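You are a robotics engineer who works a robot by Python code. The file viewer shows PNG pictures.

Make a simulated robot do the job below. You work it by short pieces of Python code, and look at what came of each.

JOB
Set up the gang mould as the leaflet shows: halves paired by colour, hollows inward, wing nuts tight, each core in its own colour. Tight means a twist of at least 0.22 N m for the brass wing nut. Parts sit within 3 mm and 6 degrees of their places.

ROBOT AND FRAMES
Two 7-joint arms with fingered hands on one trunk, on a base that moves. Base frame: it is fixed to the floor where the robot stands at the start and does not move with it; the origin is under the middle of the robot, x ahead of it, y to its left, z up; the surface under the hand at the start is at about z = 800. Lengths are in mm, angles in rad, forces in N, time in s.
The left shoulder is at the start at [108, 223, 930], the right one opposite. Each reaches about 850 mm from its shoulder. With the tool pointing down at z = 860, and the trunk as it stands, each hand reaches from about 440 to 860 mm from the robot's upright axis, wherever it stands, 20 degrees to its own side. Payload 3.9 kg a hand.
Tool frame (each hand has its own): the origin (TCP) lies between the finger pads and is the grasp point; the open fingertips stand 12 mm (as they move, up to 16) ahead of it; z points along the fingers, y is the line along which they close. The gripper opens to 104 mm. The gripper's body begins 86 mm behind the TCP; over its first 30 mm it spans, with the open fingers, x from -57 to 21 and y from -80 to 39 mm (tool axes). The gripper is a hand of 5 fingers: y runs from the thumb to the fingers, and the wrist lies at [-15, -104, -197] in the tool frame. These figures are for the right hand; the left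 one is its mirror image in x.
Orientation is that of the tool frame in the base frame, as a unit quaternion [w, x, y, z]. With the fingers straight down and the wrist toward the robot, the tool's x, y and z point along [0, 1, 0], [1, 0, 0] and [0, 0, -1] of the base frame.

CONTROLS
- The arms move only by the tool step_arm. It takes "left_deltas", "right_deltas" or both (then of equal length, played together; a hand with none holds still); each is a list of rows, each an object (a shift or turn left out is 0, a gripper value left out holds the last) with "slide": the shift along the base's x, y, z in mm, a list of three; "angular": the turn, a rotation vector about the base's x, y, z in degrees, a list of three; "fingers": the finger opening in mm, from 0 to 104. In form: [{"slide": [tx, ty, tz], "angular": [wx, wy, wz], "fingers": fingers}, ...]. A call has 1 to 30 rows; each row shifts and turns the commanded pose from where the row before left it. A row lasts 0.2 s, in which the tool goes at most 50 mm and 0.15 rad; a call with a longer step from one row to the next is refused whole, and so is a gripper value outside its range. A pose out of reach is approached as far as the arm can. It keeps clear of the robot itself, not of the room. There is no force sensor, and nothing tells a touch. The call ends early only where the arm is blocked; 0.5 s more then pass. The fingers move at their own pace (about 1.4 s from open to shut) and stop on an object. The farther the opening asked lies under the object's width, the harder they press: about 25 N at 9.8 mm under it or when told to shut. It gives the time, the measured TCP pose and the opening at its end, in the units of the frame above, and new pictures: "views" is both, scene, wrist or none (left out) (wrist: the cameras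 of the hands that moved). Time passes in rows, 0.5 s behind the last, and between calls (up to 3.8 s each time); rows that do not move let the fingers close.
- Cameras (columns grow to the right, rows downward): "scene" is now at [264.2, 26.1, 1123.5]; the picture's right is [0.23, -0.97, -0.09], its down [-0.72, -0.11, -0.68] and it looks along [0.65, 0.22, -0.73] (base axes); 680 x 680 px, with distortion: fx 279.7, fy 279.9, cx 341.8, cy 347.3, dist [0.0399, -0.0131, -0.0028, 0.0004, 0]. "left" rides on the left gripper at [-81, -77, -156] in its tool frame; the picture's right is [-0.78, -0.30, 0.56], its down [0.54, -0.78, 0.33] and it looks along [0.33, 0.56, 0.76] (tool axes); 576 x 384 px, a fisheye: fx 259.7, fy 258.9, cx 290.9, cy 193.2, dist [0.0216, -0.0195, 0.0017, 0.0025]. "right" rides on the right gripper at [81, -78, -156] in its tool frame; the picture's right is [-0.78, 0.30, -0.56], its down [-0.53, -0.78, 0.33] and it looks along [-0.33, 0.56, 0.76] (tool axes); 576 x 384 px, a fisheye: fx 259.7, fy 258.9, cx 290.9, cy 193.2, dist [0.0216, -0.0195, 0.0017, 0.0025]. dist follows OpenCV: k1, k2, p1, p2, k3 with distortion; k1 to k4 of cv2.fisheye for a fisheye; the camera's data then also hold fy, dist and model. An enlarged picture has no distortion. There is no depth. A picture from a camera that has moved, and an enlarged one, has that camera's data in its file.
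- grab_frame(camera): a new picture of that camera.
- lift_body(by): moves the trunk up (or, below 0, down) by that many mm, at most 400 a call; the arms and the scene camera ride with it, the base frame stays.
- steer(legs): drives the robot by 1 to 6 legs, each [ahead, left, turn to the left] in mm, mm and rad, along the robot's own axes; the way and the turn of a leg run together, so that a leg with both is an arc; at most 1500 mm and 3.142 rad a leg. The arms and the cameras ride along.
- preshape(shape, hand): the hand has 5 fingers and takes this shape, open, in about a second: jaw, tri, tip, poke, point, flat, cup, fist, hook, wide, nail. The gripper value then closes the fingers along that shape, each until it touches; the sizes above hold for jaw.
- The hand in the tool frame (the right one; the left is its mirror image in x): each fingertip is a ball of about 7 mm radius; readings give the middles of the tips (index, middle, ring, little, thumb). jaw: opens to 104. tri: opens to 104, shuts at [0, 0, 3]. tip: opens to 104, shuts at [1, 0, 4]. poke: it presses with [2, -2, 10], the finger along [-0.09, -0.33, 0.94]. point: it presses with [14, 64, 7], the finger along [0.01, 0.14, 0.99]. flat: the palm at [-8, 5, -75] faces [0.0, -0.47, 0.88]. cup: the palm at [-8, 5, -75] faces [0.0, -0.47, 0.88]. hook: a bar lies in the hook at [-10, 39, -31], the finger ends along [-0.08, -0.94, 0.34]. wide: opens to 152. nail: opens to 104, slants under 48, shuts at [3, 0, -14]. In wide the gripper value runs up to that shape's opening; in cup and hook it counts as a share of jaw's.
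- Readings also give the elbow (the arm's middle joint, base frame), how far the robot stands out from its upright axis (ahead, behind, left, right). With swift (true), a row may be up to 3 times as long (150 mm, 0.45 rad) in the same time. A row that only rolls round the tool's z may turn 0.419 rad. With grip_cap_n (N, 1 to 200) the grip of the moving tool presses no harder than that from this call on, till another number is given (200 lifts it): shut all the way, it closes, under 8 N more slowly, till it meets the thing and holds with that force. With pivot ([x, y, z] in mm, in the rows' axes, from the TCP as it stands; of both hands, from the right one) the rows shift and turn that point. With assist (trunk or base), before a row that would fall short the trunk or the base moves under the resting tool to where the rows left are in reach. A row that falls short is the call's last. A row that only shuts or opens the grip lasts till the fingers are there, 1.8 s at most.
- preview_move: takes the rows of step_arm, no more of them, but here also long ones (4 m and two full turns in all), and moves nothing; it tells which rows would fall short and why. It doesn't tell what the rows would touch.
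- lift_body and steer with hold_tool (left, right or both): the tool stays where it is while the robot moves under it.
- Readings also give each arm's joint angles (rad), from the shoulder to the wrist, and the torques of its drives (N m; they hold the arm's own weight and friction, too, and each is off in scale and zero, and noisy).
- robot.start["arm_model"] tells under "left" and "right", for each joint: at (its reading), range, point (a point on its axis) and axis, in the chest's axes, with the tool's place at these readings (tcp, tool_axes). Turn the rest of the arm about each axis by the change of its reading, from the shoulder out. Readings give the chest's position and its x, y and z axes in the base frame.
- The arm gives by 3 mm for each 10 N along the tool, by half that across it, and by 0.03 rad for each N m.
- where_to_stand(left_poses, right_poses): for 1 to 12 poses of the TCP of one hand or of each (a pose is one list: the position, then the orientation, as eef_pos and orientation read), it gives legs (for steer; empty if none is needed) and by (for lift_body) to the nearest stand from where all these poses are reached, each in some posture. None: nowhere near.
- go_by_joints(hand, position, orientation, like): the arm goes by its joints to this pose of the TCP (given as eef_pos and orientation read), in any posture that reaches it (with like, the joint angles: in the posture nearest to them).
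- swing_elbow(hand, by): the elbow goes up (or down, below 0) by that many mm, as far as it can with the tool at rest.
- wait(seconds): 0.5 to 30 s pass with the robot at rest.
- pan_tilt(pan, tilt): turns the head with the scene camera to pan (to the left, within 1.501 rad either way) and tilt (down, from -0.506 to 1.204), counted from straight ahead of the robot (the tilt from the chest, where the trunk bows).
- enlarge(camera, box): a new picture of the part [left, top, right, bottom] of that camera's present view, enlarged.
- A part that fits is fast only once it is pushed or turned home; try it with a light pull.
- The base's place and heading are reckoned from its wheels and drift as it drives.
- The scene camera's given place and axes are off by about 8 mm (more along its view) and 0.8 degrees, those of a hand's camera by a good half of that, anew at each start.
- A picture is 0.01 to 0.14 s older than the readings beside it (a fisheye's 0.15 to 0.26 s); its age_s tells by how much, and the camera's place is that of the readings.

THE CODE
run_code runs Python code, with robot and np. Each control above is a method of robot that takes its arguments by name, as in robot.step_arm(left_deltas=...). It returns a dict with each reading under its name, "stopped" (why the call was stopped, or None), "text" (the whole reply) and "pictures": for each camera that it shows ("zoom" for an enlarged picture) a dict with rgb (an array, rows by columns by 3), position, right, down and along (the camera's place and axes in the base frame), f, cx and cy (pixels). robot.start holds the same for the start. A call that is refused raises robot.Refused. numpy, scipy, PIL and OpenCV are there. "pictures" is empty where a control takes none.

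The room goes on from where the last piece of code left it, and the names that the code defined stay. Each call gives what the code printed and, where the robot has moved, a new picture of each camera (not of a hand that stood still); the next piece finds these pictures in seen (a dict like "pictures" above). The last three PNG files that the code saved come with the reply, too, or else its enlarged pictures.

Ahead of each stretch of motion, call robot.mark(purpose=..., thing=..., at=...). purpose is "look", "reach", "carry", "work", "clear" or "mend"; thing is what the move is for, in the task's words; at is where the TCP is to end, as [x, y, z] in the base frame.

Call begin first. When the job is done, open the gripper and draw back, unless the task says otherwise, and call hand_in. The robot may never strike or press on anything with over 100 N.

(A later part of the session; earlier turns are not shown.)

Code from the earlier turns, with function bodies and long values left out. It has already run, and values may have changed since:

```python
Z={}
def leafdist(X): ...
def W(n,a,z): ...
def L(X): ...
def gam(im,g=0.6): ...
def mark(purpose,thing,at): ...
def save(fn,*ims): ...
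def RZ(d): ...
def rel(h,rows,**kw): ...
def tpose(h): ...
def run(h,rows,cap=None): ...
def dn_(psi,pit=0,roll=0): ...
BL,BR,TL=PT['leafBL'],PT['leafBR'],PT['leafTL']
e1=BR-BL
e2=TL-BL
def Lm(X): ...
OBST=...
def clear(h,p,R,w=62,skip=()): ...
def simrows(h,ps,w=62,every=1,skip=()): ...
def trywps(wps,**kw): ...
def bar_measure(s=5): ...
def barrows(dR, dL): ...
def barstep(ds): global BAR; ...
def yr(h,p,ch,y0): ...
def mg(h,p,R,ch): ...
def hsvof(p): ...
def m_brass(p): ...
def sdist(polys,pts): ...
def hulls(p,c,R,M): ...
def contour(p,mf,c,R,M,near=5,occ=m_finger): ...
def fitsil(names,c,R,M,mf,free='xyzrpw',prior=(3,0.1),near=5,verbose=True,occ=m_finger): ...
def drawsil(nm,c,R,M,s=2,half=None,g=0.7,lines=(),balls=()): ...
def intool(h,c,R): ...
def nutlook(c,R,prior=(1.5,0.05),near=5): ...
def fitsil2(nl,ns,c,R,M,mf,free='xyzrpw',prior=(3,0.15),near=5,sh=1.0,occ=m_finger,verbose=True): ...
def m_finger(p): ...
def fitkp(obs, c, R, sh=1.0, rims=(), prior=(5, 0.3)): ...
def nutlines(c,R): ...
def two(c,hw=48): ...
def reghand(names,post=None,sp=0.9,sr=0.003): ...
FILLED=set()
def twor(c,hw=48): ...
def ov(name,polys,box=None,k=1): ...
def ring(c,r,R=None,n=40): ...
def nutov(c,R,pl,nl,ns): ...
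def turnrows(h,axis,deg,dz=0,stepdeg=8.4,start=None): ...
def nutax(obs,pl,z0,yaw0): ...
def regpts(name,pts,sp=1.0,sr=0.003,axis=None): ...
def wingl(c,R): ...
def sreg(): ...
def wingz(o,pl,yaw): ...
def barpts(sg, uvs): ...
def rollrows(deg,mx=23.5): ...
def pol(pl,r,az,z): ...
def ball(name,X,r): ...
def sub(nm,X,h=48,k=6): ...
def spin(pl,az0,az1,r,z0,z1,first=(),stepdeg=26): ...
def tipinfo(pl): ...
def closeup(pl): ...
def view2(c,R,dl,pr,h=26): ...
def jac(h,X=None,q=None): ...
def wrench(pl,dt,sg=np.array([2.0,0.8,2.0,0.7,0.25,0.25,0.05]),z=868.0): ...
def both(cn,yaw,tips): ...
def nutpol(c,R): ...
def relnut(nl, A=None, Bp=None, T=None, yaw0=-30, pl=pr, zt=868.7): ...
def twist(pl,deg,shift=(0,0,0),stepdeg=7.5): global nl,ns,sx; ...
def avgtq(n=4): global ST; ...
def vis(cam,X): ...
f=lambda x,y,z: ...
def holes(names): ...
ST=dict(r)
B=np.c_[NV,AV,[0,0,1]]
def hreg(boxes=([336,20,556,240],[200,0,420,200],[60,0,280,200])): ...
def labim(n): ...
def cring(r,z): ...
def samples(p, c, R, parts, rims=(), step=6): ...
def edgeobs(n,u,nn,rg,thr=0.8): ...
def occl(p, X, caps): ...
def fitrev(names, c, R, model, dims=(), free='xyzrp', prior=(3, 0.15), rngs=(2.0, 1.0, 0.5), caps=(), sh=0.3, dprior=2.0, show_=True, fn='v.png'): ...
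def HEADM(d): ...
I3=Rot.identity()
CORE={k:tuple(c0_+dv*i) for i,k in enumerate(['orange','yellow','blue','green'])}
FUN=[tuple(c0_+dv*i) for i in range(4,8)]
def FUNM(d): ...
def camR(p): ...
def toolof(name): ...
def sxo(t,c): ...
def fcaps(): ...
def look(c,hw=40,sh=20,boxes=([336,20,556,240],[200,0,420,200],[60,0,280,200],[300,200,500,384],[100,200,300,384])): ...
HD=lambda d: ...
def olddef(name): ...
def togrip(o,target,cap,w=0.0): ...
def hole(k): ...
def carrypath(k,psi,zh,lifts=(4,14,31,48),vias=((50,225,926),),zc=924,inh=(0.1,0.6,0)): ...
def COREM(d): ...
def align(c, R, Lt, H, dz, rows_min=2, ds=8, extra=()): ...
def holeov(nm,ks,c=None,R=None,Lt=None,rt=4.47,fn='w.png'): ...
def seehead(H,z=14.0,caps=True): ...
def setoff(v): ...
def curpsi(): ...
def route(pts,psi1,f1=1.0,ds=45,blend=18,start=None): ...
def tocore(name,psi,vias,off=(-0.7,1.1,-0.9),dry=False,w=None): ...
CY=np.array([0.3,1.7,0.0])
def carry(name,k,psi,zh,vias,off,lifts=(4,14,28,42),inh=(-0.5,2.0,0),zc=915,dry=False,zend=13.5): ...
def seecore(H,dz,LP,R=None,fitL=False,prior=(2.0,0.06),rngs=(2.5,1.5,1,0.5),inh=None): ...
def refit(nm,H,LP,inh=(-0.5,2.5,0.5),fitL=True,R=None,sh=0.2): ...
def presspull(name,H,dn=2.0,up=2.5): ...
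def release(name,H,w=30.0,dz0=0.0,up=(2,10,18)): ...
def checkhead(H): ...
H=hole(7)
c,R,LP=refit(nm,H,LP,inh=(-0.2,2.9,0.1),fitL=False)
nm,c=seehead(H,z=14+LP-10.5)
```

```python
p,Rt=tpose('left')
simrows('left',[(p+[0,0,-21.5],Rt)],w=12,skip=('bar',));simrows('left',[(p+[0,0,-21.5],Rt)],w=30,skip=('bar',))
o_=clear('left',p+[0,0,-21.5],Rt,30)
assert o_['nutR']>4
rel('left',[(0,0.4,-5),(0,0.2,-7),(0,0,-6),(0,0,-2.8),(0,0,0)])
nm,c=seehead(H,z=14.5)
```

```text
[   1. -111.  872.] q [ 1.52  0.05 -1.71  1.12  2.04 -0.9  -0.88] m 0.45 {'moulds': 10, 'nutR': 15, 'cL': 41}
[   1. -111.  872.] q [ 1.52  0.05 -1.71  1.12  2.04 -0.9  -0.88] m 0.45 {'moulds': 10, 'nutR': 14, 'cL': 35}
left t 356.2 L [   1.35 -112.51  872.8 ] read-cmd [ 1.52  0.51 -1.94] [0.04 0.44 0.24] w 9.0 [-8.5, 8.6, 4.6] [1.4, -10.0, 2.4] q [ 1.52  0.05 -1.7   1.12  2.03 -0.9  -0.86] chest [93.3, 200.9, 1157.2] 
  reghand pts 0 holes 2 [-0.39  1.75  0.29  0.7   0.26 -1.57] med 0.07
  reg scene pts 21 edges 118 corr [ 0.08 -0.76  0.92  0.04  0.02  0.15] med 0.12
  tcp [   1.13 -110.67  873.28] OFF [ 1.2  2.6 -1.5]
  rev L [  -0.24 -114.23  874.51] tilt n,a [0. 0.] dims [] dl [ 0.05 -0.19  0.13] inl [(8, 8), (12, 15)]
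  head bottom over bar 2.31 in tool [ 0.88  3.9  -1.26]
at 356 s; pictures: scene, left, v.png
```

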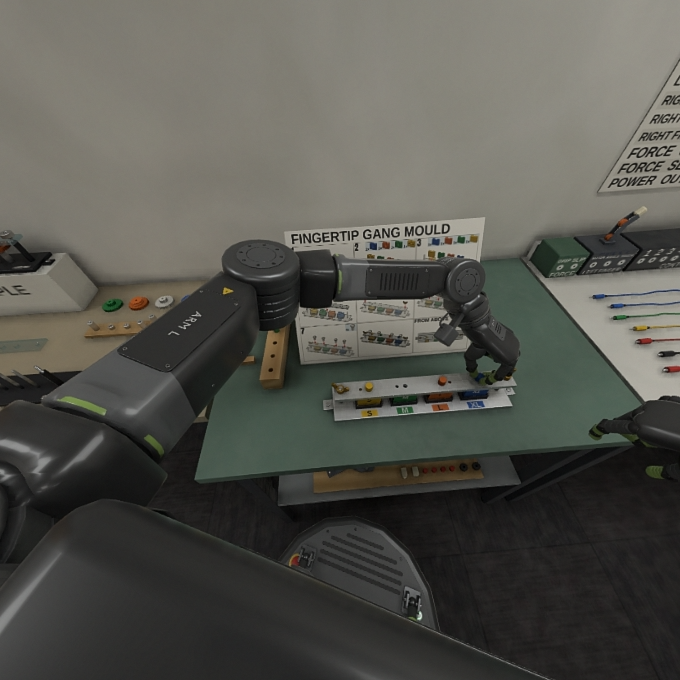

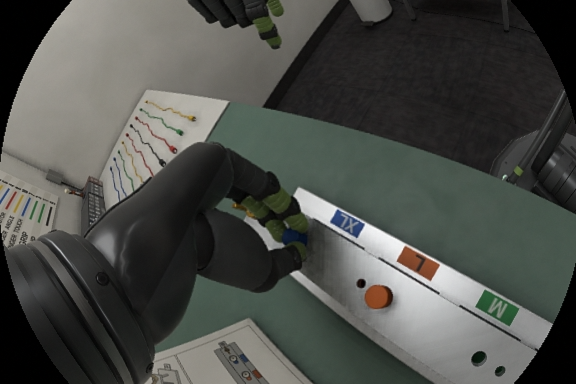

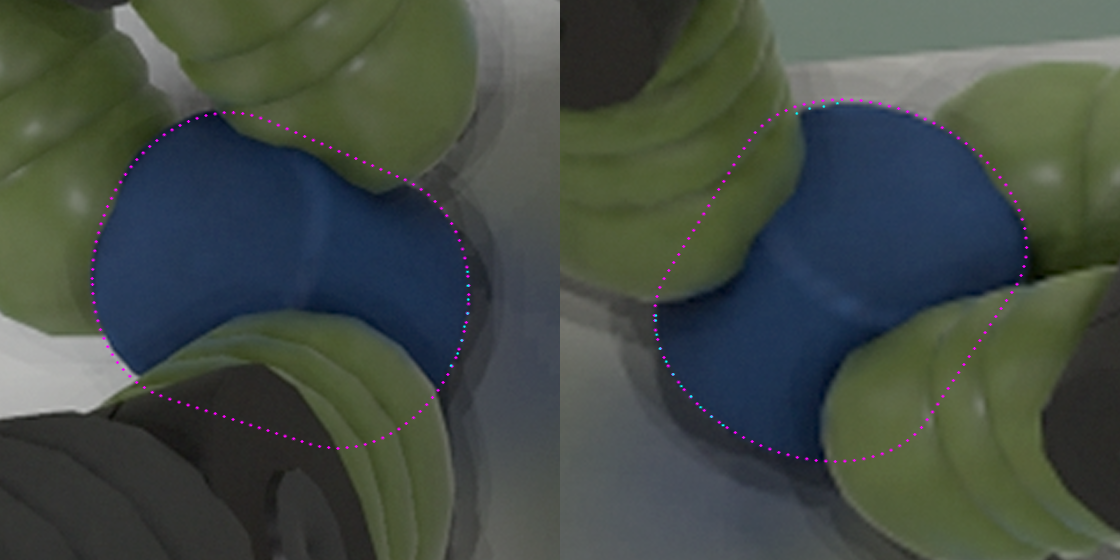

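```python
release('blue core',H,w=30,dz0=-2.0);FILLED.add(7);OBST['cXL']=([-8,-122,858],[8,-106,872])
checkhead(H)
for psi in (-60,-70,-80):
    print(psi);top=W(*CORE['green'],857);pT=top-dn_(psi).apply(CY);simrows('left',[(pT+[0,0,z],dn_(psi)) for z in (44,0)],w=30,skip=('cores','rack'))
```

```text
left t 358.9 L [   1.98 -110.69  902.6 ] read-cmd [ 2.42  2.21 -0.14] [0.15 0.41 0.35] w 31.1 [-8.9, 21.7, 4.3] [-0.9, -22.2, 3.1] q [ 1.57  0.06 -1.7   1.15  2.06 -0.92 -0.84] chest [93.1, 201.6, 1159.7] 
  reg scene pts 23 edges 116 corr [-0.04 -0.67  0.71 -0.01  0.04  0.09] med 0.12
  rev L [  -0.21 -114.42  871.7 ] tilt n,a [0. 0.] dims [] dl [0. 0. 0.] inl [(78, 78)]
  head top - hole [ 0.03 -0.19 13.5 ]
-60
[196. 321. 901.] q [ 1.82  1.22 -2.02  1.71  1.79 -0.68 -0.3 ] m 0.55 {'leaf': 15, 'fun': 19, 'table': 89}
[196. 321. 857.] q [ 1.73  1.19 -2.05  1.67  1.79 -0.57 -0.33] m 0.52 {'fun': -2, 'leaf': 13, 'table': 45}
-70
[197. 321. 901.] q [ 1.73  1.21 -1.9   1.63  1.96 -0.77 -0.61] m 0.67 {'leaf': 15, 'fun': 21, 'table': 89}
[197. 321. 857.] q [ 1.63  1.18 -1.92  1.59  1.98 -0.67 -0.67] m 0.64 {'fun': -2, 'leaf': 12, 'table': 45}
-80
[197. 321. 901.] q [ 1.65  1.17 -1.81  1.54  2.08 -0.88 -0.87] m 0.76 {'leaf': 14, 'fun': 23, 'table': 89}
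[197. 321. 857.] q [ 1.56  1.15 -1.82  1.5   2.1  -0.8  -0.94] m 0.74 {'fun': -2, 'leaf': 12, 'table': 45}
at 359 s; pictures: scene, left, ck.png
```

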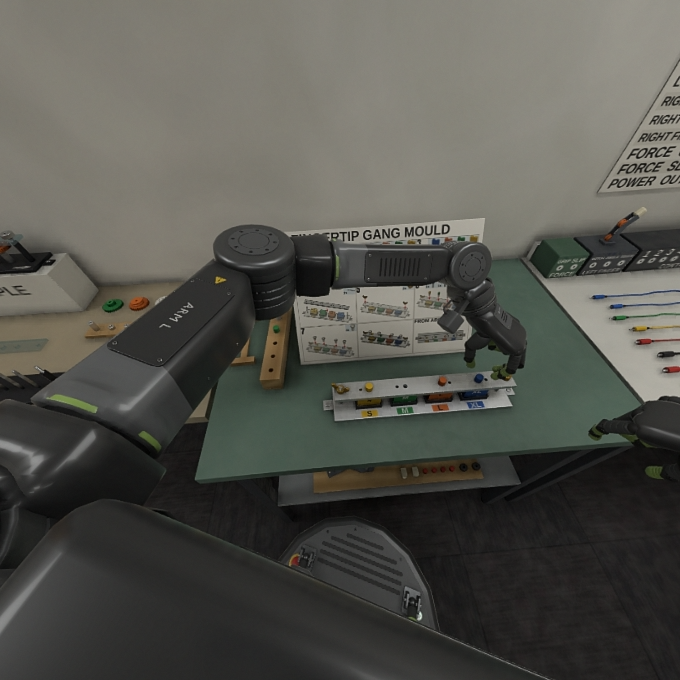

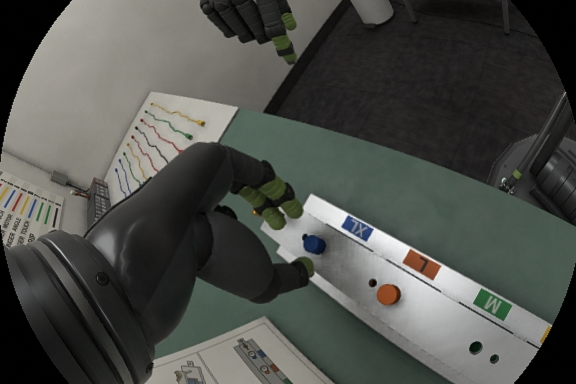

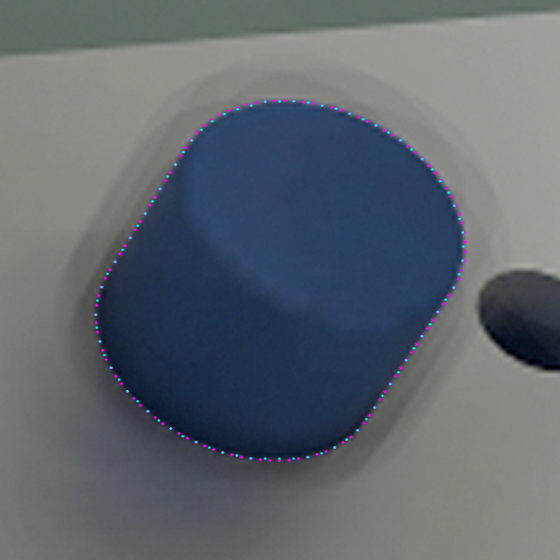

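```python
print(ST['left_fingertips'])
tips=np.array(ST['left_fingertips'])
f1=W(*FUN[0],877)
for psi in (-40,-50,-60,-70,-80,-90,-100):
    top=W(*CORE['green'],857);pT=top-dn_(psi).apply(CY);X=pT+dn_(psi).apply(tips)
    out=[]
    for x in X:
        d=x-f1;r=np.hypot(d[0],d[1]);z=d[2]
        # distance to funnel solid (approx)
        prof=np.array([[0,0],[13,0],[13,-3],[7,-15],[7,-30]]);P=np.vstack([np.linspace(prof[i],prof[i+1],20) for i in range(4)])
        out.append(round(np.linalg.norm(P-[r,z],axis=1).min()-8,1))
    print(psi,out,Lm(X).round().tolist(),'leaf',(leafdist(X)-8).round())
    simrows('left',[(pT,dn_(psi))],w=30,skip=('cores','rack','fun'))
print(L(BL),L(BL+e1),L(BL+e2),L(BL+e1+e2))
```

```text
[[-8.9, 21.7, 4.3], [8.4, 22.0, 3.9], [24.8, -7.1, -55.3], [36.1, -8.5, -62.2], [-0.9, -22.2, 3.1]]
-40 [np.float64(20.5), np.float64(4.8), np.float64(36.8), np.float64(44.1), np.float64(44.3)] [[207.0, 299.0, 853.0], [218.0, 312.0, 853.0], [207.0, 344.0, 912.0], [213.0, 353.0, 919.0], [179.0, 334.0, 854.0]] leaf [59. 74. 77. 87. 70.]
[196. 320. 857.] q [ 1.91  1.16 -2.29  1.81  1.22 -0.51  0.56] m 0.28 {'leaf': 20, 'table': 45, 'guss': 106}
-50 [np.float64(24.3), np.float64(7.4), np.float64(34.3), np.float64(41.0), np.float64(42.6)] [[203.0, 298.0, 853.0], [217.0, 309.0, 853.0], [211.0, 342.0, 912.0], [218.0, 350.0, 919.0], [181.0, 337.0, 854.0]] leaf [56. 71. 77. 86. 74.]
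[196. 320. 857.] q [ 1.84  1.18 -2.19  1.75  1.52 -0.5   0.1 ] m 0.37 {'leaf': 16, 'table': 45, 'guss': 104}
-60 [np.float64(27.9), np.float64(10.6), np.float64(32.0), np.float64(38.2), np.float64(40.7)] [[200.0, 297.0, 853.0], [215.0, 306.0, 853.0], [214.0, 339.0, 912.0], [223.0, 346.0, 919.0], [185.0, 339.0, 854.0]] leaf [53. 68. 75. 83. 77.]
[196. 321. 857.] q [ 1.73  1.19 -2.04  1.67  1.79 -0.57 -0.33] m 0.52 {'leaf': 13, 'table': 45, 'guss': 102}
-70 [np.float64(31.4), np.float64(14.2), np.float64(30.0), np.float64(36.0), np.float64(38.3)] [[196.0, 297.0, 853.0], [212.0, 303.0, 853.0], [218.0, 336.0, 912.0], [228.0, 341.0, 919.0], [188.0, 341.0, 854.0]] leaf [50. 65. 74. 81. 80.]
[197. 321. 857.] q [ 1.63  1.18 -1.91  1.59  1.98 -0.67 -0.67] m 0.65 {'leaf': 12, 'table': 45, 'guss': 102}
-80 [np.float64(34.2), np.float64(18.0), np.float64(28.6), np.float64(34.7), np.float64(35.7)] [[192.0, 298.0, 853.0], [209.0, 301.0, 853.0], [220.0, 332.0, 912.0], [231.0, 336.0, 919.0], [192.0, 343.0, 854.0]] leaf [48. 61. 71. 77. 83.]
[197. 321. 857.] q [ 1.56  1.15 -1.81  1.5   2.1  -0.8  -0.93] m 0.75 {'leaf': 12, 'table': 45, 'guss': 103}
-90 [np.float64(36.8), np.float64(21.8), np.float64(27.8), np.float64(34.2), np.float64(32.8)] [[188.0, 299.0, 853.0], [206.0, 299.0, 853.0], [222.0, 328.0, 912.0], [233.0, 329.0, 919.0], [196.0, 343.0, 854.0]] leaf [46. 58. 69. 73. 85.]
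[197. 321. 857.] q [ 1.51  1.11 -1.74  1.41  2.18 -0.94 -1.15] m 0.69 {'leaf': 14, 'table': 45, 'guss': 102}
-100 [np.float64(39.1), np.float64(25.5), np.float64(27.4), np.float64(34.2), np.float64(29.6)] [[185.0, 301.0, 853.0], [202.0, 298.0, 853.0], [223.0, 324.0, 912.0], [235.0, 323.0, 919.0], [201.0, 343.0, 854.0]] leaf [46. 54. 65. 69. 87.]
[198. 321. 857.] q [ 1.48  1.05 -1.69  1.31  2.22 -1.08 -1.34] m 0.64 {'leaf': 12, 'table': 45, 'guss': 100}
[115.11 262.15 804.86] [ 115.91 -157.79  805.53] [ 264.66  262.46 1064.63] [ 265.46 -157.48 1065.3 ]
at 359 s; pictures: none, as the robot has not moved
```

```python
def handmodel(h,w=62):
    t=w/2+7
    if h=='left' and SHAPE[0]=='tri':
        S=[[8.7,t,4,8],[9,t+7,-14,10],[9,t+12,-40,11],[10,28,-80,14],[-8.5,t,4,8],[-8.5,t+7,-14,10],[-9,t+12,-40,11],[0,-t,3,8],[0,-t-6,-20,11],[2,-t-8,-55,14],[5,-50,-95,20],
           [-25,-7,-55,9],[-27,22,-42,11],[-36,-8,-62,9],[-44,16,-52,11],[-10,30,-80,14],[-28,28,-80,14],[-45,24,-85,14],[0,0,-110,24],[-35,0,-110,24],[-15,-45,-130,40],[-15,-72,-153,42],[-15,-104,-197,48],[88,-88,-170,30],[50,-90,-180,14]]
    else:
        S=[[0,t,3,8],[3,t+6,-18,10],[6,t+8,-40,11],[10,28,-80,14],[0,-t,3,8],[0,-t-6,-20,11],[2,-t-8,-55,14],[5,-50,-95,20],
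       [-10,22,-24,11],[-27,20,-29,11],[-44,16,-36,11],[-10,30,-80,14],[-28,28,-80,14],[-45,24,-85,14],[0,0,-110,24],[-35,0,-110,24],[-15,-45,-130,40],[-15,-72,-153,42],[-15,-104,-197,48],
       [88,-88,-170,30],[50,-90,-180,14]]
    S=np.array(S,float)
    if h=='left':S[:,0]*=-1
    return S
SHAPE=['tri']
tocore('green',-75,[(30,20,915),(42,185,915),(110,322,912),(165,332,906)],dry=True)
```

```text
[  -1. -112.  902.] q [ 1.57  0.05 -1.7   1.14  2.06 -0.92 -0.84] m 0.46 {'nutR': 19, 'cXL': 21, 'bar': 31}
[  4. -92. 904.] q [ 1.59  0.13 -1.72  1.24  2.04 -0.89 -0.78] m 0.53 {'cXL': 20, 'cL': 32, 'bar': 33}
[ 13. -51. 908.] q [ 1.63  0.26 -1.75  1.41  2.   -0.83 -0.68] m 0.67 {'cL': 28, 'cXL': 37, 'bar': 37}
[ 23. -10. 912.] q [ 1.66  0.39 -1.79  1.55  1.97 -0.79 -0.59] m 0.78 {'cL': 28, 'bar': 41, 'moulds': 49}
[ 31.  31. 915.] q [ 1.7   0.52 -1.82  1.67  1.93 -0.76 -0.51] m 0.74 {'bar': 44, 'cL': 50, 'moulds': 52}
[ 34.  72. 915.] q [ 1.73  0.65 -1.87  1.8   1.88 -0.72 -0.44] m 0.7 {'bar': 44, 'cS': 44, 'moulds': 52}
[ 37. 114. 915.] q [ 1.77  0.78 -1.91  1.9   1.83 -0.7  -0.39] m 0.61 {'nutL': 36, 'cS': 36, 'bar': 44}
[ 40. 156. 915.] q [ 1.79  0.92 -1.94  1.99  1.79 -0.69 -0.35] m 0.52 {'nutL': 31, 'cS': 38, 'bar': 45}
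[ 48. 197. 915.] q [ 1.81  1.05 -1.96  2.04  1.78 -0.71 -0.36] m 0.47 {'nutL': 30, 'bar': 47, 'cS': 65}
[ 67. 235. 914.] q [ 1.82  1.16 -1.97  2.03  1.81 -0.73 -0.43] m 0.48 {'nutL': 47, 'bar': 61, 'cores': 66}
[ 85. 272. 913.] q [ 1.82  1.26 -1.97  2.    1.84 -0.76 -0.49] m 0.51 {'cores': 46, 'leaf': 52, 'rack': 60}
[104. 310. 912.] q [ 1.83  1.34 -1.97  1.95  1.88 -0.79 -0.56] m 0.56 {'cores': 42, 'leaf': 46, 'rack': 58}
[140. 327. 909.] q [ 1.81  1.32 -1.96  1.82  1.94 -0.8  -0.64] m 0.6 {'leaf': 33, 'cores': 38, 'rack': 55}
[181. 326. 903.] q [ 1.77  1.23 -1.95  1.66  2.03 -0.8  -0.72] m 0.62 {'leaf': 17, 'fun': 29, 'cores': 33}
[197. 321. 901.] q [ 1.75  1.18 -1.94  1.58  2.06 -0.8  -0.76] m 0.63 {'leaf': 10, 'fun': 16, 'cores': 32}
[197. 321. 883.] q [ 1.72  1.17 -1.95  1.57  2.07 -0.76 -0.79] m 0.62 {'fun': 5, 'leaf': 12, 'cores': 15}
[197. 321. 868.] q [ 1.68  1.16 -1.95  1.56  2.08 -0.73 -0.81] m 0.61 {'fun': 3, 'cores': 5, 'leaf': 12}
[197. 321. 861.] q [ 1.67  1.16 -1.95  1.55  2.09 -0.72 -0.82] m 0.61 {'fun': 2, 'cores': 4, 'rack': 7}
at 359 s; pictures: none, as the robot has not moved
```

```python
top,o=tocore('green',-72,[(30,20,915),(42,185,915),(110,324,912),(168,334,904)],off=(0.7,0.2,-1.3))
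```

```text
left t 363.3 L [197.03 322.97 860.7 ] read-cmd [ 1.29  2.18 -1.6 ] [ 0.11  0.01 -0.04] w 30.9 [-8.9, 21.7, 4.3] [-0.9, -22.2, 3.1] q [ 1.68  1.17 -1.97  1.58  2.03 -0.68 -0.73] chest [93.9, 203.5, 1160.6] 
  reghand pts 42 holes 3 [ 2.87 -3.11  1.47  2.84  1.5  -0.67] med 0.09
  reg scene pts 46 edges 111 corr [-0.13 -0.47  0.34 -0.15 -0.   -0.15] med 0.11
  tcp [195.18 324.17 859.58] OFF [-0.9  3.5 -2.7]
  rev L [197.59 319.2  857.16] tilt n,a [0. 0.] dims [] dl [0.17 0.02 0.22] inl [(87, 87), (63, 63)]
in tool [0.93 5.47 2.22]
at 363 s; pictures: scene, left, v.png
```

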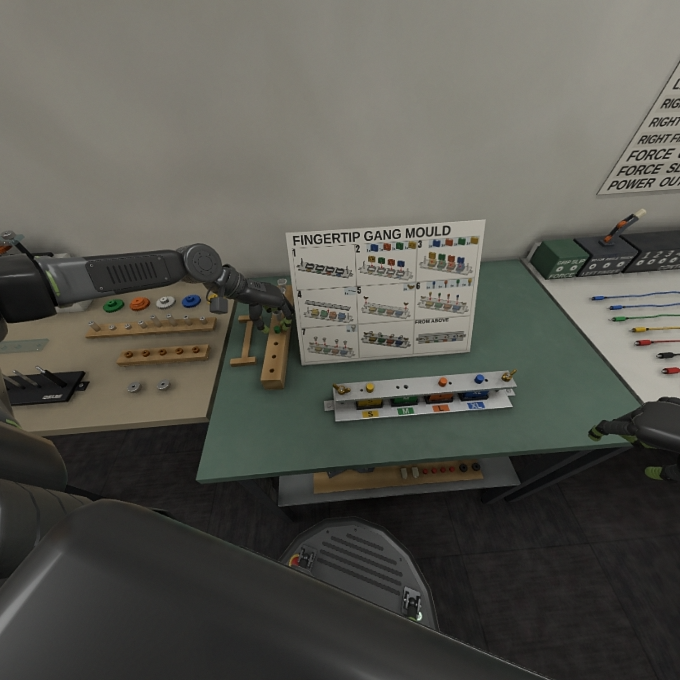

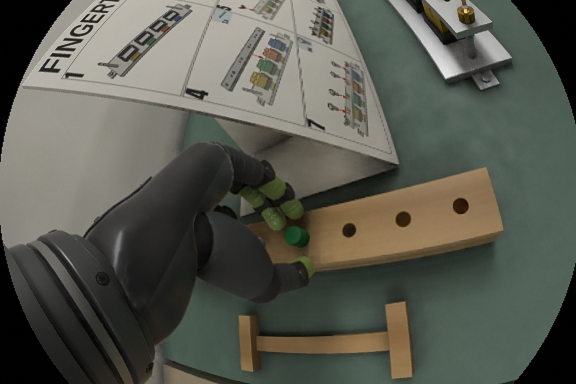

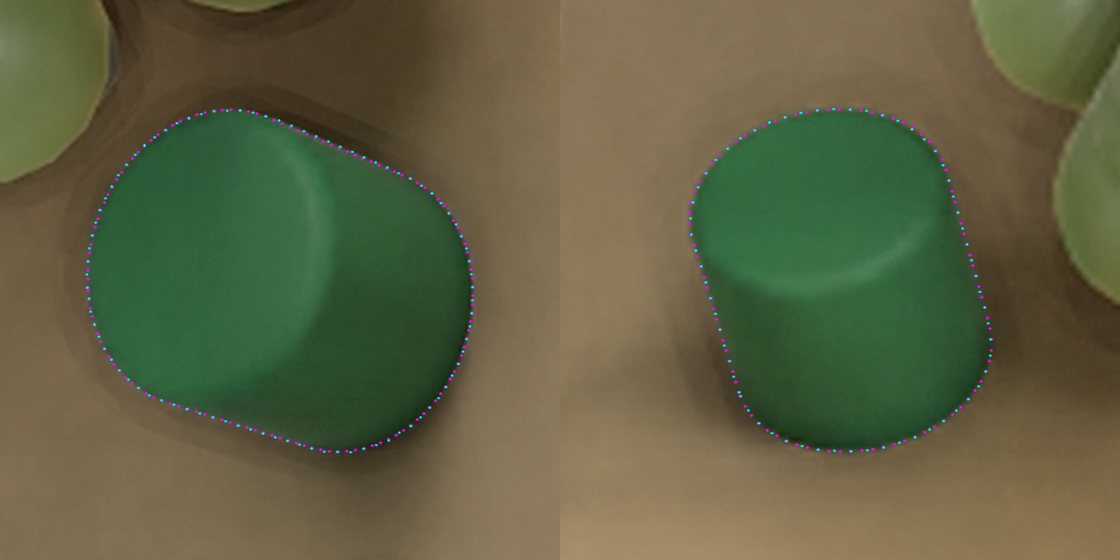

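```python
togrip(o,CY,8,5.5)
nm=look(top);c,R,dd,dl=fitrev(nm,top,I3,HD,free='xyz',caps=fcaps(),prior=(0.7,0.1))
p,Rt=tpose('left');print('in tool',Rt.inv().apply(c+dl-p))
carry('green core',4,-105,858.2+14+25+8,((140,326,908),(88,288,914),(42,190,918),(36,100,915)),off=(1.5,2.5,-0.5),lifts=(4,14,28,40),inh=(0.3,2.5,0),zc=912,dry=True)
```

```text
left t 365.4 L [199.13 319.14 859.1 ] read-cmd [ 1.56  1.7  -0.99] [ 0.23  0.02 -0.04] w 11.2 [-8.5, 12.2, 4.1] [0.6, -11.8, 3.7] q [ 1.67  1.16 -1.96  1.58  2.03 -0.68 -0.72] chest [93.8, 203.7, 1160.6] 
  reghand pts 41 holes 3 [ 3.21 -2.41  2.09  0.85 -0.   -0.37] med 0.08
  reg scene pts 46 edges 110 corr [-0.11 -0.4   0.35 -0.15 -0.01 -0.15] med 0.11
  tcp [198.56 318.72 859.32] OFF [ 0.7  1.5 -0.8]
  rev L [198.54 318.23 857.35] tilt n,a [0. 0.] dims [] dl [ 0.01  0.12 -0.03] inl [(20, 23), (24, 24)]
in tool [-0.15  0.34  2.  ]
[199. 319. 859.] q [ 1.67  1.16 -1.96  1.57  2.03 -0.68 -0.73] m 0.6 {'fun': 1, 'leaf': 10, 'table': 47}
[199. 319. 863.] q [ 1.68  1.16 -1.96  1.57  2.03 -0.69 -0.73] m 0.6 {'fun': 1, 'leaf': 10, 'table': 51}
[199. 319. 873.] q [ 1.7   1.17 -1.96  1.58  2.02 -0.71 -0.71] m 0.6 {'fun': 5, 'leaf': 10, 'table': 61}
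[199. 319. 887.] q [ 1.73  1.17 -1.96  1.6   2.02 -0.74 -0.69] m 0.61 {'fun': 7, 'leaf': 11, 'table': 75}
[199. 319. 899.] q [ 1.76  1.18 -1.95  1.6   2.01 -0.76 -0.67] m 0.61 {'leaf': 14, 'fun': 15, 'table': 87}
[179. 321. 902.] q [ 1.78  1.23 -1.96  1.68  1.99 -0.77 -0.66] m 0.61 {'leaf': 20, 'fun': 32, 'table': 90}
[139. 323. 908.] q [ 1.81  1.31 -1.97  1.83  1.94 -0.79 -0.64] m 0.6 {'leaf': 37, 'fun': 70, 'table': 95}
[106. 301. 912.] q [ 1.83  1.31 -1.98  1.94  1.88 -0.78 -0.56] m 0.57 {'leaf': 42, 'table': 99, 'fun': 102}
[ 80. 271. 915.] q [ 1.83  1.26 -1.98  2.02  1.83 -0.76 -0.47] m 0.49 {'leaf': 58, 'nutL': 83, 'guss': 92}
[ 63. 235. 916.] q [ 1.83  1.16 -1.98  2.05  1.79 -0.73 -0.4 ] m 0.47 {'nutL': 50, 'bar': 65, 'leaf': 74}
[ 46. 198. 917.] q [ 1.83  1.05 -1.98  2.06  1.76 -0.7  -0.32] m 0.46 {'nutL': 32, 'bar': 49, 'moulds': 72}
[ 39. 159. 917.] q [ 1.81  0.92 -1.96  2.01  1.76 -0.68 -0.3 ] m 0.51 {'nutL': 29, 'cS': 44, 'bar': 47}
[ 37. 118. 915.] q [ 1.79  0.79 -1.94  1.93  1.79 -0.67 -0.32] m 0.59 {'cS': 36, 'nutL': 37, 'bar': 45}
[ 24.  81. 915.] q [ 1.77  0.67 -1.91  1.87  1.81 -0.67 -0.31] m 0.65 {'cS': 38, 'bar': 44, 'moulds': 52}
[  3.  46. 915.] q [ 1.76  0.56 -1.9   1.83  1.81 -0.67 -0.29] m 0.67 {'bar': 44, 'moulds': 52, 'cS': 54}
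[ -1.  39. 905.] q [ 1.74  0.53 -1.91  1.82  1.79 -0.65 -0.29] m 0.66 {'bar': 34, 'moulds': 42, 'cL': 54}
at 365 s; pictures: scene, left, v.png
```

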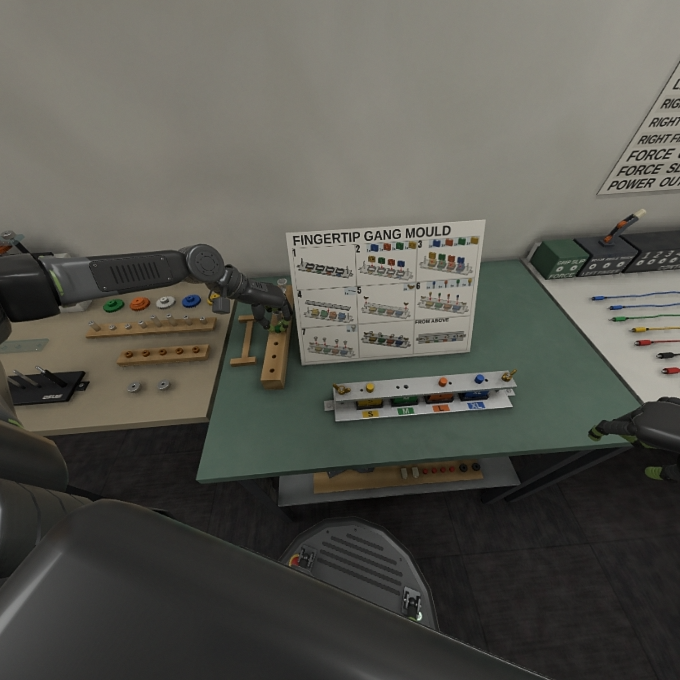

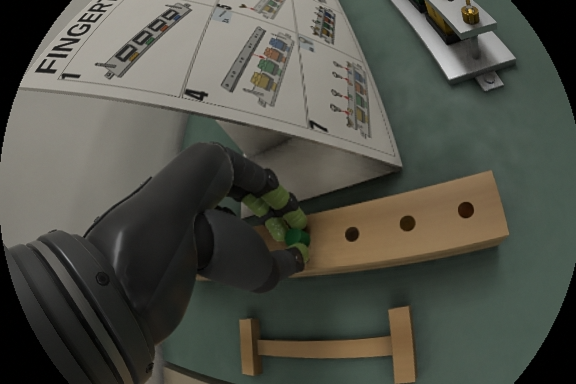

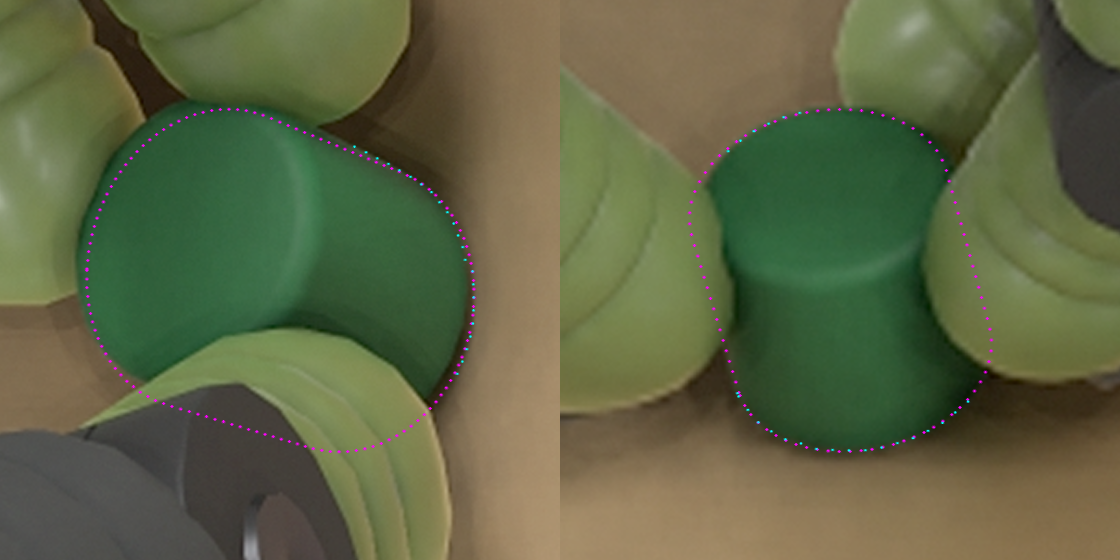

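```python
c,R,dd,dl=fitrev(nm,top+B@np.array([1.3,-1.0,0.3]),I3,HD,caps=fcaps(),prior=(1.5,0.1),rngs=(2,1.5,1,0.5))
p,Rt=tpose('left');print('in tool',Rt.inv().apply(c+dl-p));print(ST['left_fingertips'])
save('w.png',gam(Z[nm[0]]['rgb'],0.7),gam(Z[nm[1]]['rgb'],0.7))
```

```text
rev L [198.56 317.93 857.33] tilt n,a [-0.4 -1.7] dims [] dl [-0.05  0.06 -0.04] inl [(20, 22), (24, 24)]
in tool [-0.29  0.69  2.03]
[[-8.5, 12.2, 4.1], [9.0, 11.0, 2.4], [24.8, -7.1, -58.6], [36.7, -7.8, -64.6], [0.6, -11.8, 3.7]]
at 365 s; pictures: v.png, w.png
```

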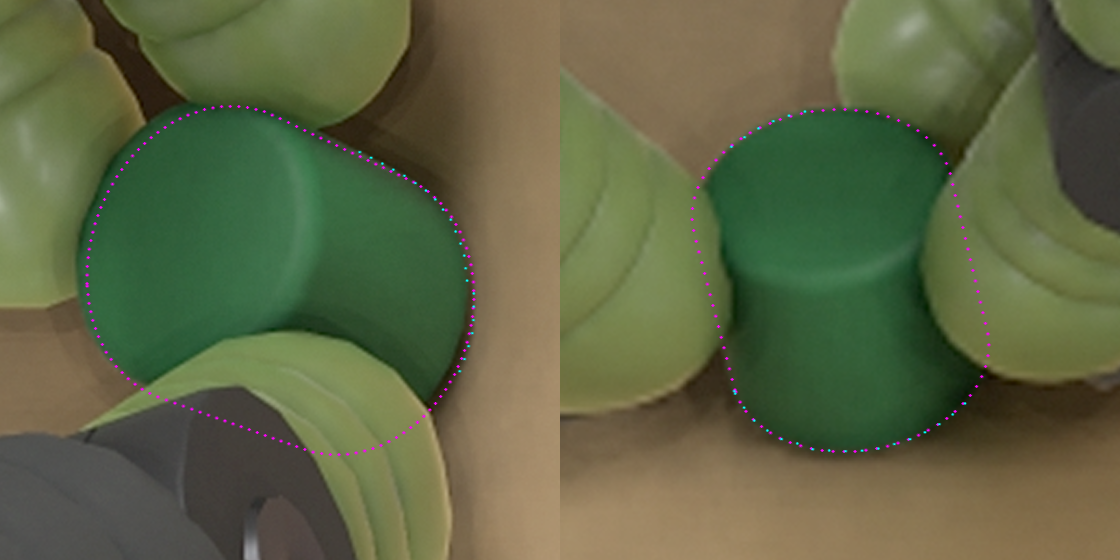

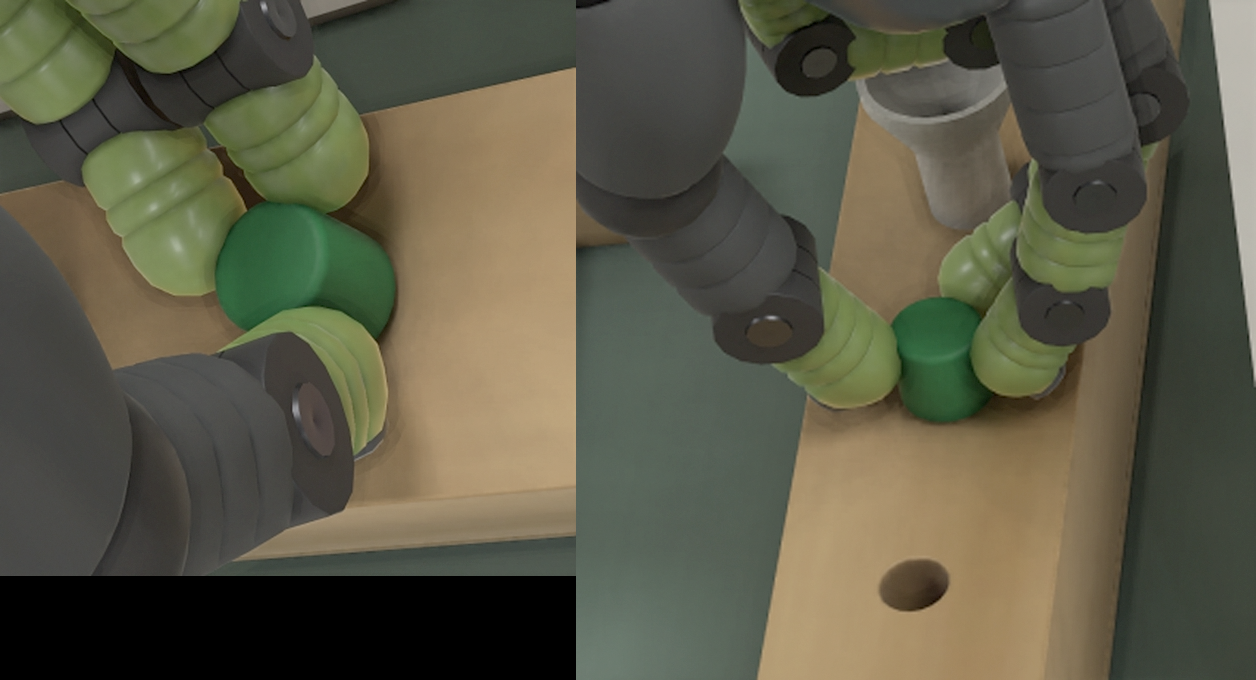

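```python
mark('reach','green core',top+[0,0,-0.3])
rel('left',[(0,0,0,17),(-0.8,0.9,-2.4),(0,0,0),(0,0,0,5.5)],grip_cap_n=8)
nm=look(top);c,R,dd,dl=fitrev(nm,top,I3,HD,free='xyz',caps=fcaps(),prior=(1.0,0.1),rngs=(2,1.5,1,0.5))
p,Rt=tpose('left');print('in tool',Rt.inv().apply(c+dl-p));print(ST['left_fingertips'])
```

```text
left t 367.6 L [197.67 319.43 857.  ] read-cmd [ 0.81  1.19 -0.69] [ 0.11  0.01 -0.04] w 10.5 [-8.7, 11.9, 3.9] [-0.2, -11.2, 2.1] q [ 1.67  1.16 -1.96  1.58  2.03 -0.67 -0.73] chest [93.9, 203.8, 1160.6] 
  reghand pts 41 holes 3 [ 1.82 -2.28  0.88  1.34  0.83 -0.41] med 0.08
  reg scene pts 46 edges 110 corr [-0.06 -0.4   0.37 -0.14 -0.03 -0.11] med 0.1
  tcp [196.9  320.06 856.61] OFF [-0.1  1.9 -1.1]
  rev L [198.88 317.85 857.18] tilt n,a [0. 0.] dims [] dl [0.09 0.02 0.04] inl [(12, 14), (17, 18)]
in tool [ 1.3  2.7 -0.6]
[[-8.7, 11.9, 3.9], [8.0, 11.1, 2.4], [24.8, -7.0, -60.5], [35.2, -7.5, -66.0], [-0.2, -11.2, 2.1]]
at 368 s; pictures: scene, v.png
```

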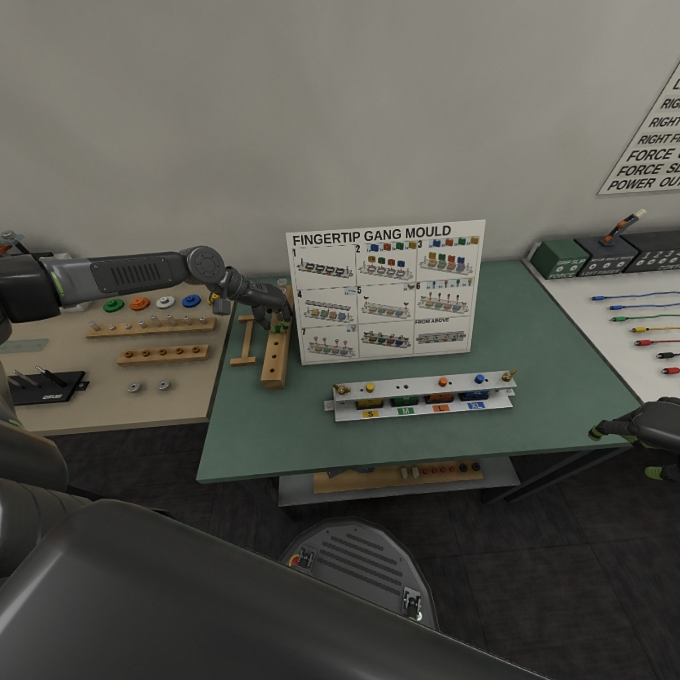

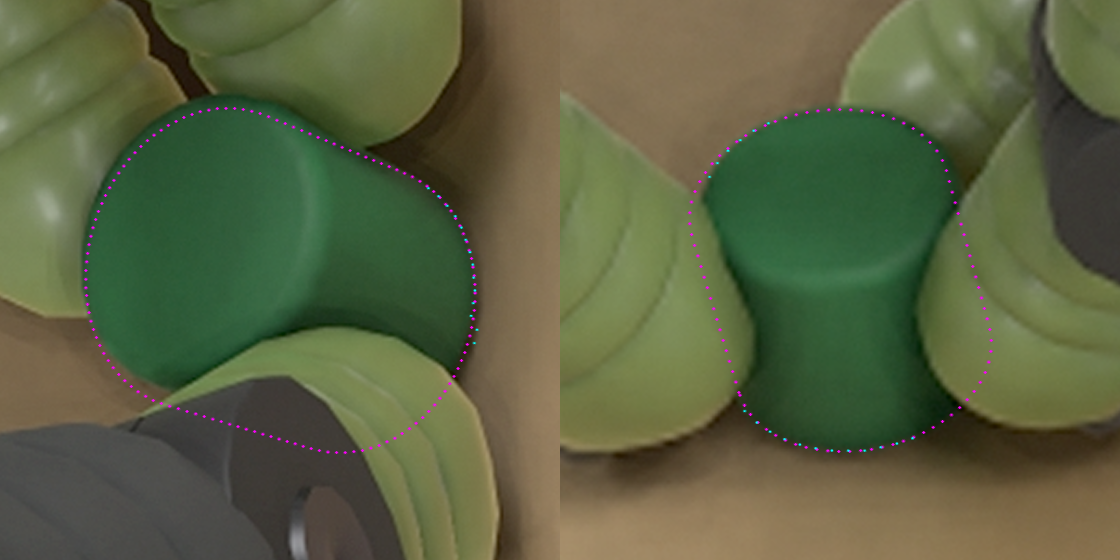

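```python
H=hole(4)
carry('green core',4,-105,858.2+14+25+8,((140,326,908),(88,288,914),(42,190,918),(36,100,915)),off=(1.5,2.5,-0.5),lifts=(4,14,28,42),inh=(0.3,2.8,0),zc=912)
nm=look(H+[0,0,20],58,28)
c,R,LP=refit(nm,H,25,inh=(0.3,2.8,-0.3))
```

```text
left t 371.7 L [  0.69  39.73 903.3 ] read-cmd [ 2.26  1.35 -2.4 ] [ 0.03  0.36 -0.19] w 9.6 [-8.7, 11.9, 3.9] [-0.4, -10.2, 1.5] q [ 1.74  0.54 -1.9   1.82  1.8  -0.66 -0.3 ] chest [92.7, 202.7, 1159.1] 
  reghand pts 6 holes 4 [ 1.84  0.59  0.65  1.39 -0.43 -0.2 ] med 0.07
  reg scene pts 28 edges 136 corr [-0.05 -0.43  0.51 -0.17 -0.04  0.03] med 0.16
  tcp [ -0.89  40.06 902.86] OFF [ 0.4  2.  -2.8]
  rev L [ -0.38  35.35 904.46] tilt n,a [-0.2 -4.4] dims [27.06] dl [ 0.02 -0.04  0.03] inl [(15, 16), (22, 30)]
  tip-hole [0.02 0.7  5.32] in tool [ 1.76  4.45 -1.64]
at 372 s; pictures: scene, left, v.png
```

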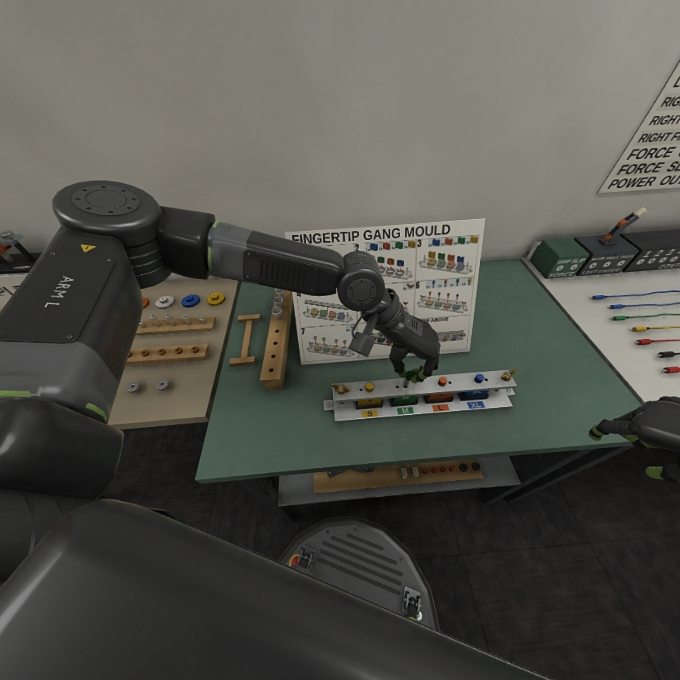

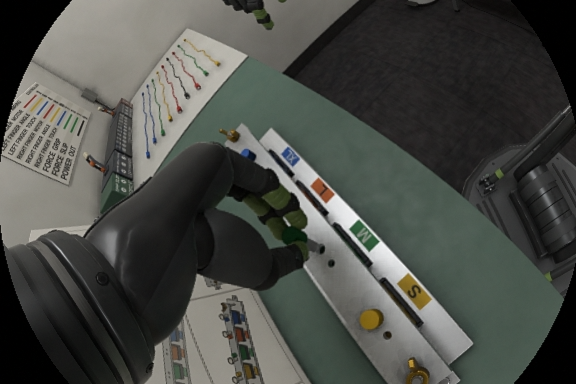

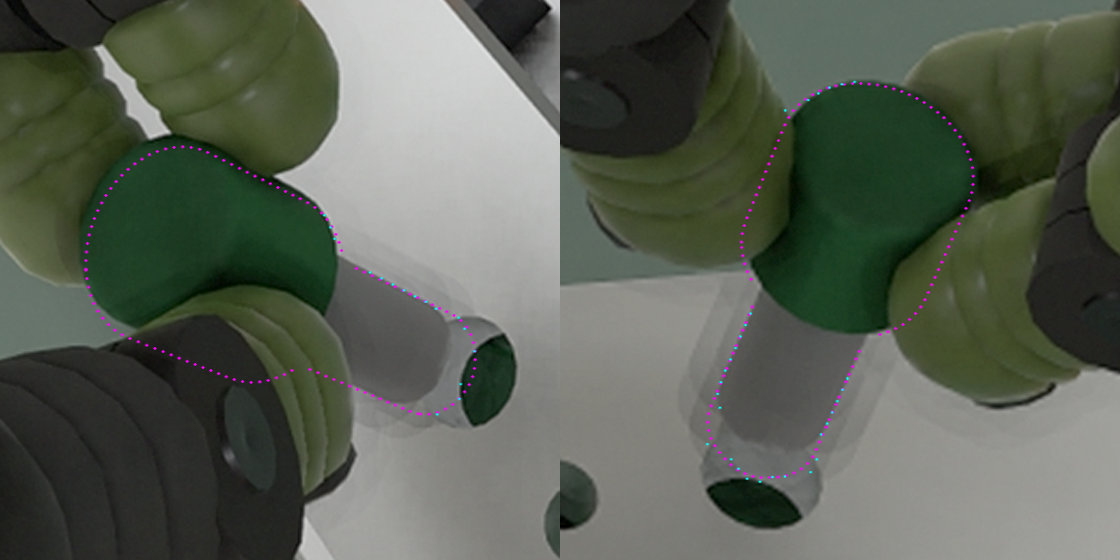

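```python
for L0,inh in ((22,(0.3,4.0,-0.5)),):
    c,R,LP=refit(nm,H,L0,inh=inh,R=R)
    p,Rt=tpose('left');c,R,LP=refit(nm,H,LP,inh=Rt.inv().apply(c-p),R=R)
```

```text
rev L [ -0.56  35.   904.89] tilt n,a [-0.3 -5. ] dims [23.33] dl [ 0.05 -0.12  0.08] inl [(18, 20), (31, 33)]
  tip-hole [-0.06  0.52  9.51] in tool [ 1.72  4.89 -2.12]
  rev L [ -0.72  35.03 905.15] tilt n,a [-0.6 -5. ] dims [23.58] dl [ 0.05 -0.12  0.08] inl [(19, 21), (31, 33)]
  tip-hole [-0.05  0.52  9.51] in tool [ 1.56  4.9  -2.38]
at 372 s; pictures: v.png
```

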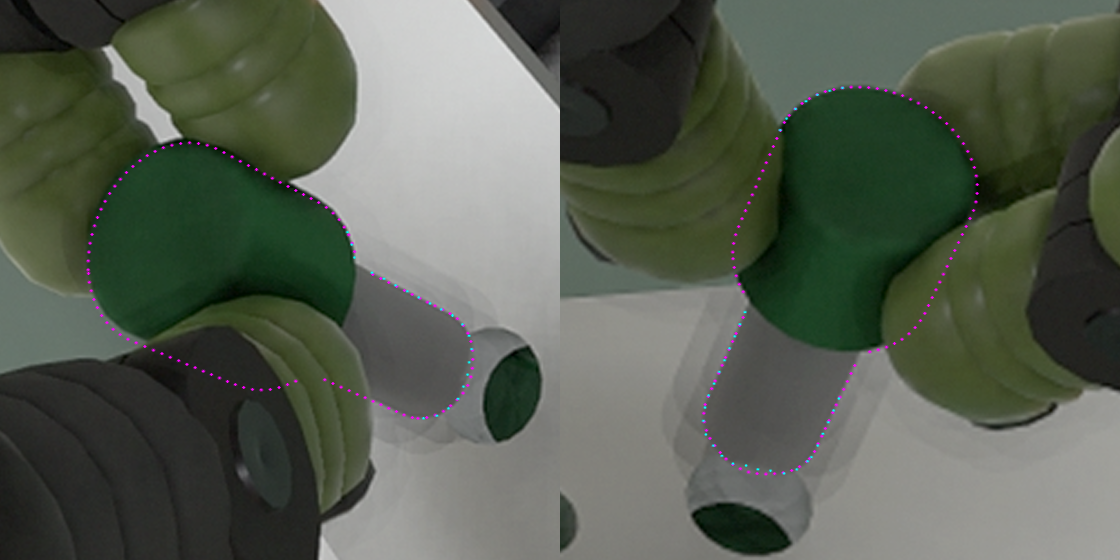

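```python
LP=23.4;p,Rt=tpose('left');inh=Rt.inv().apply(c-p)
run('left',align(c,R,14+LP,H,3.5,ds=5)+[{'slide':[0,0,0]}])
nm=look(H+[0,0,16],56,26)
c,R,LP=refit(nm,H,LP,inh=inh,fitL=False);holeov(nm,[4,3])
```

```text
tip off [-0.05  0.51  6.19] tilt 5.0
left t 372.6 L [  0.97  42.51 897.3 ] read-cmd [ 2.17  1.63 -1.93] [-0.06  0.15 -0.21] w 10.4 [-8.3, 10.7, 3.0] [-0.4, -10.2, 1.5] q [ 1.68  0.6  -1.88  1.85  1.78 -0.58 -0.35] chest [92.6, 202.4, 1159.1] 
  reghand pts 6 holes 3 [ 0.39  0.17 -0.52  1.67  0.61 -1.59] med 0.07
  reg scene pts 30 edges 130 corr [-0.04 -0.37  0.62 -0.17 -0.05  0.05] med 0.14
  tcp [ -0.08  44.66 897.19] OFF [ 0.8  4.1 -2. ]
  rev L [  0.83  38.11 898.26] tilt n,a [ 1.9 -0.8] dims [23.4] dl [ 0.11  0.04 -0.  ] inl [(20, 22), (16, 25)]
  tip-hole [-0.15  0.85  2.68] in tool [ 2.68  6.08 -0.51]
at 373 s; pictures: scene, left, v.png, w.png
```

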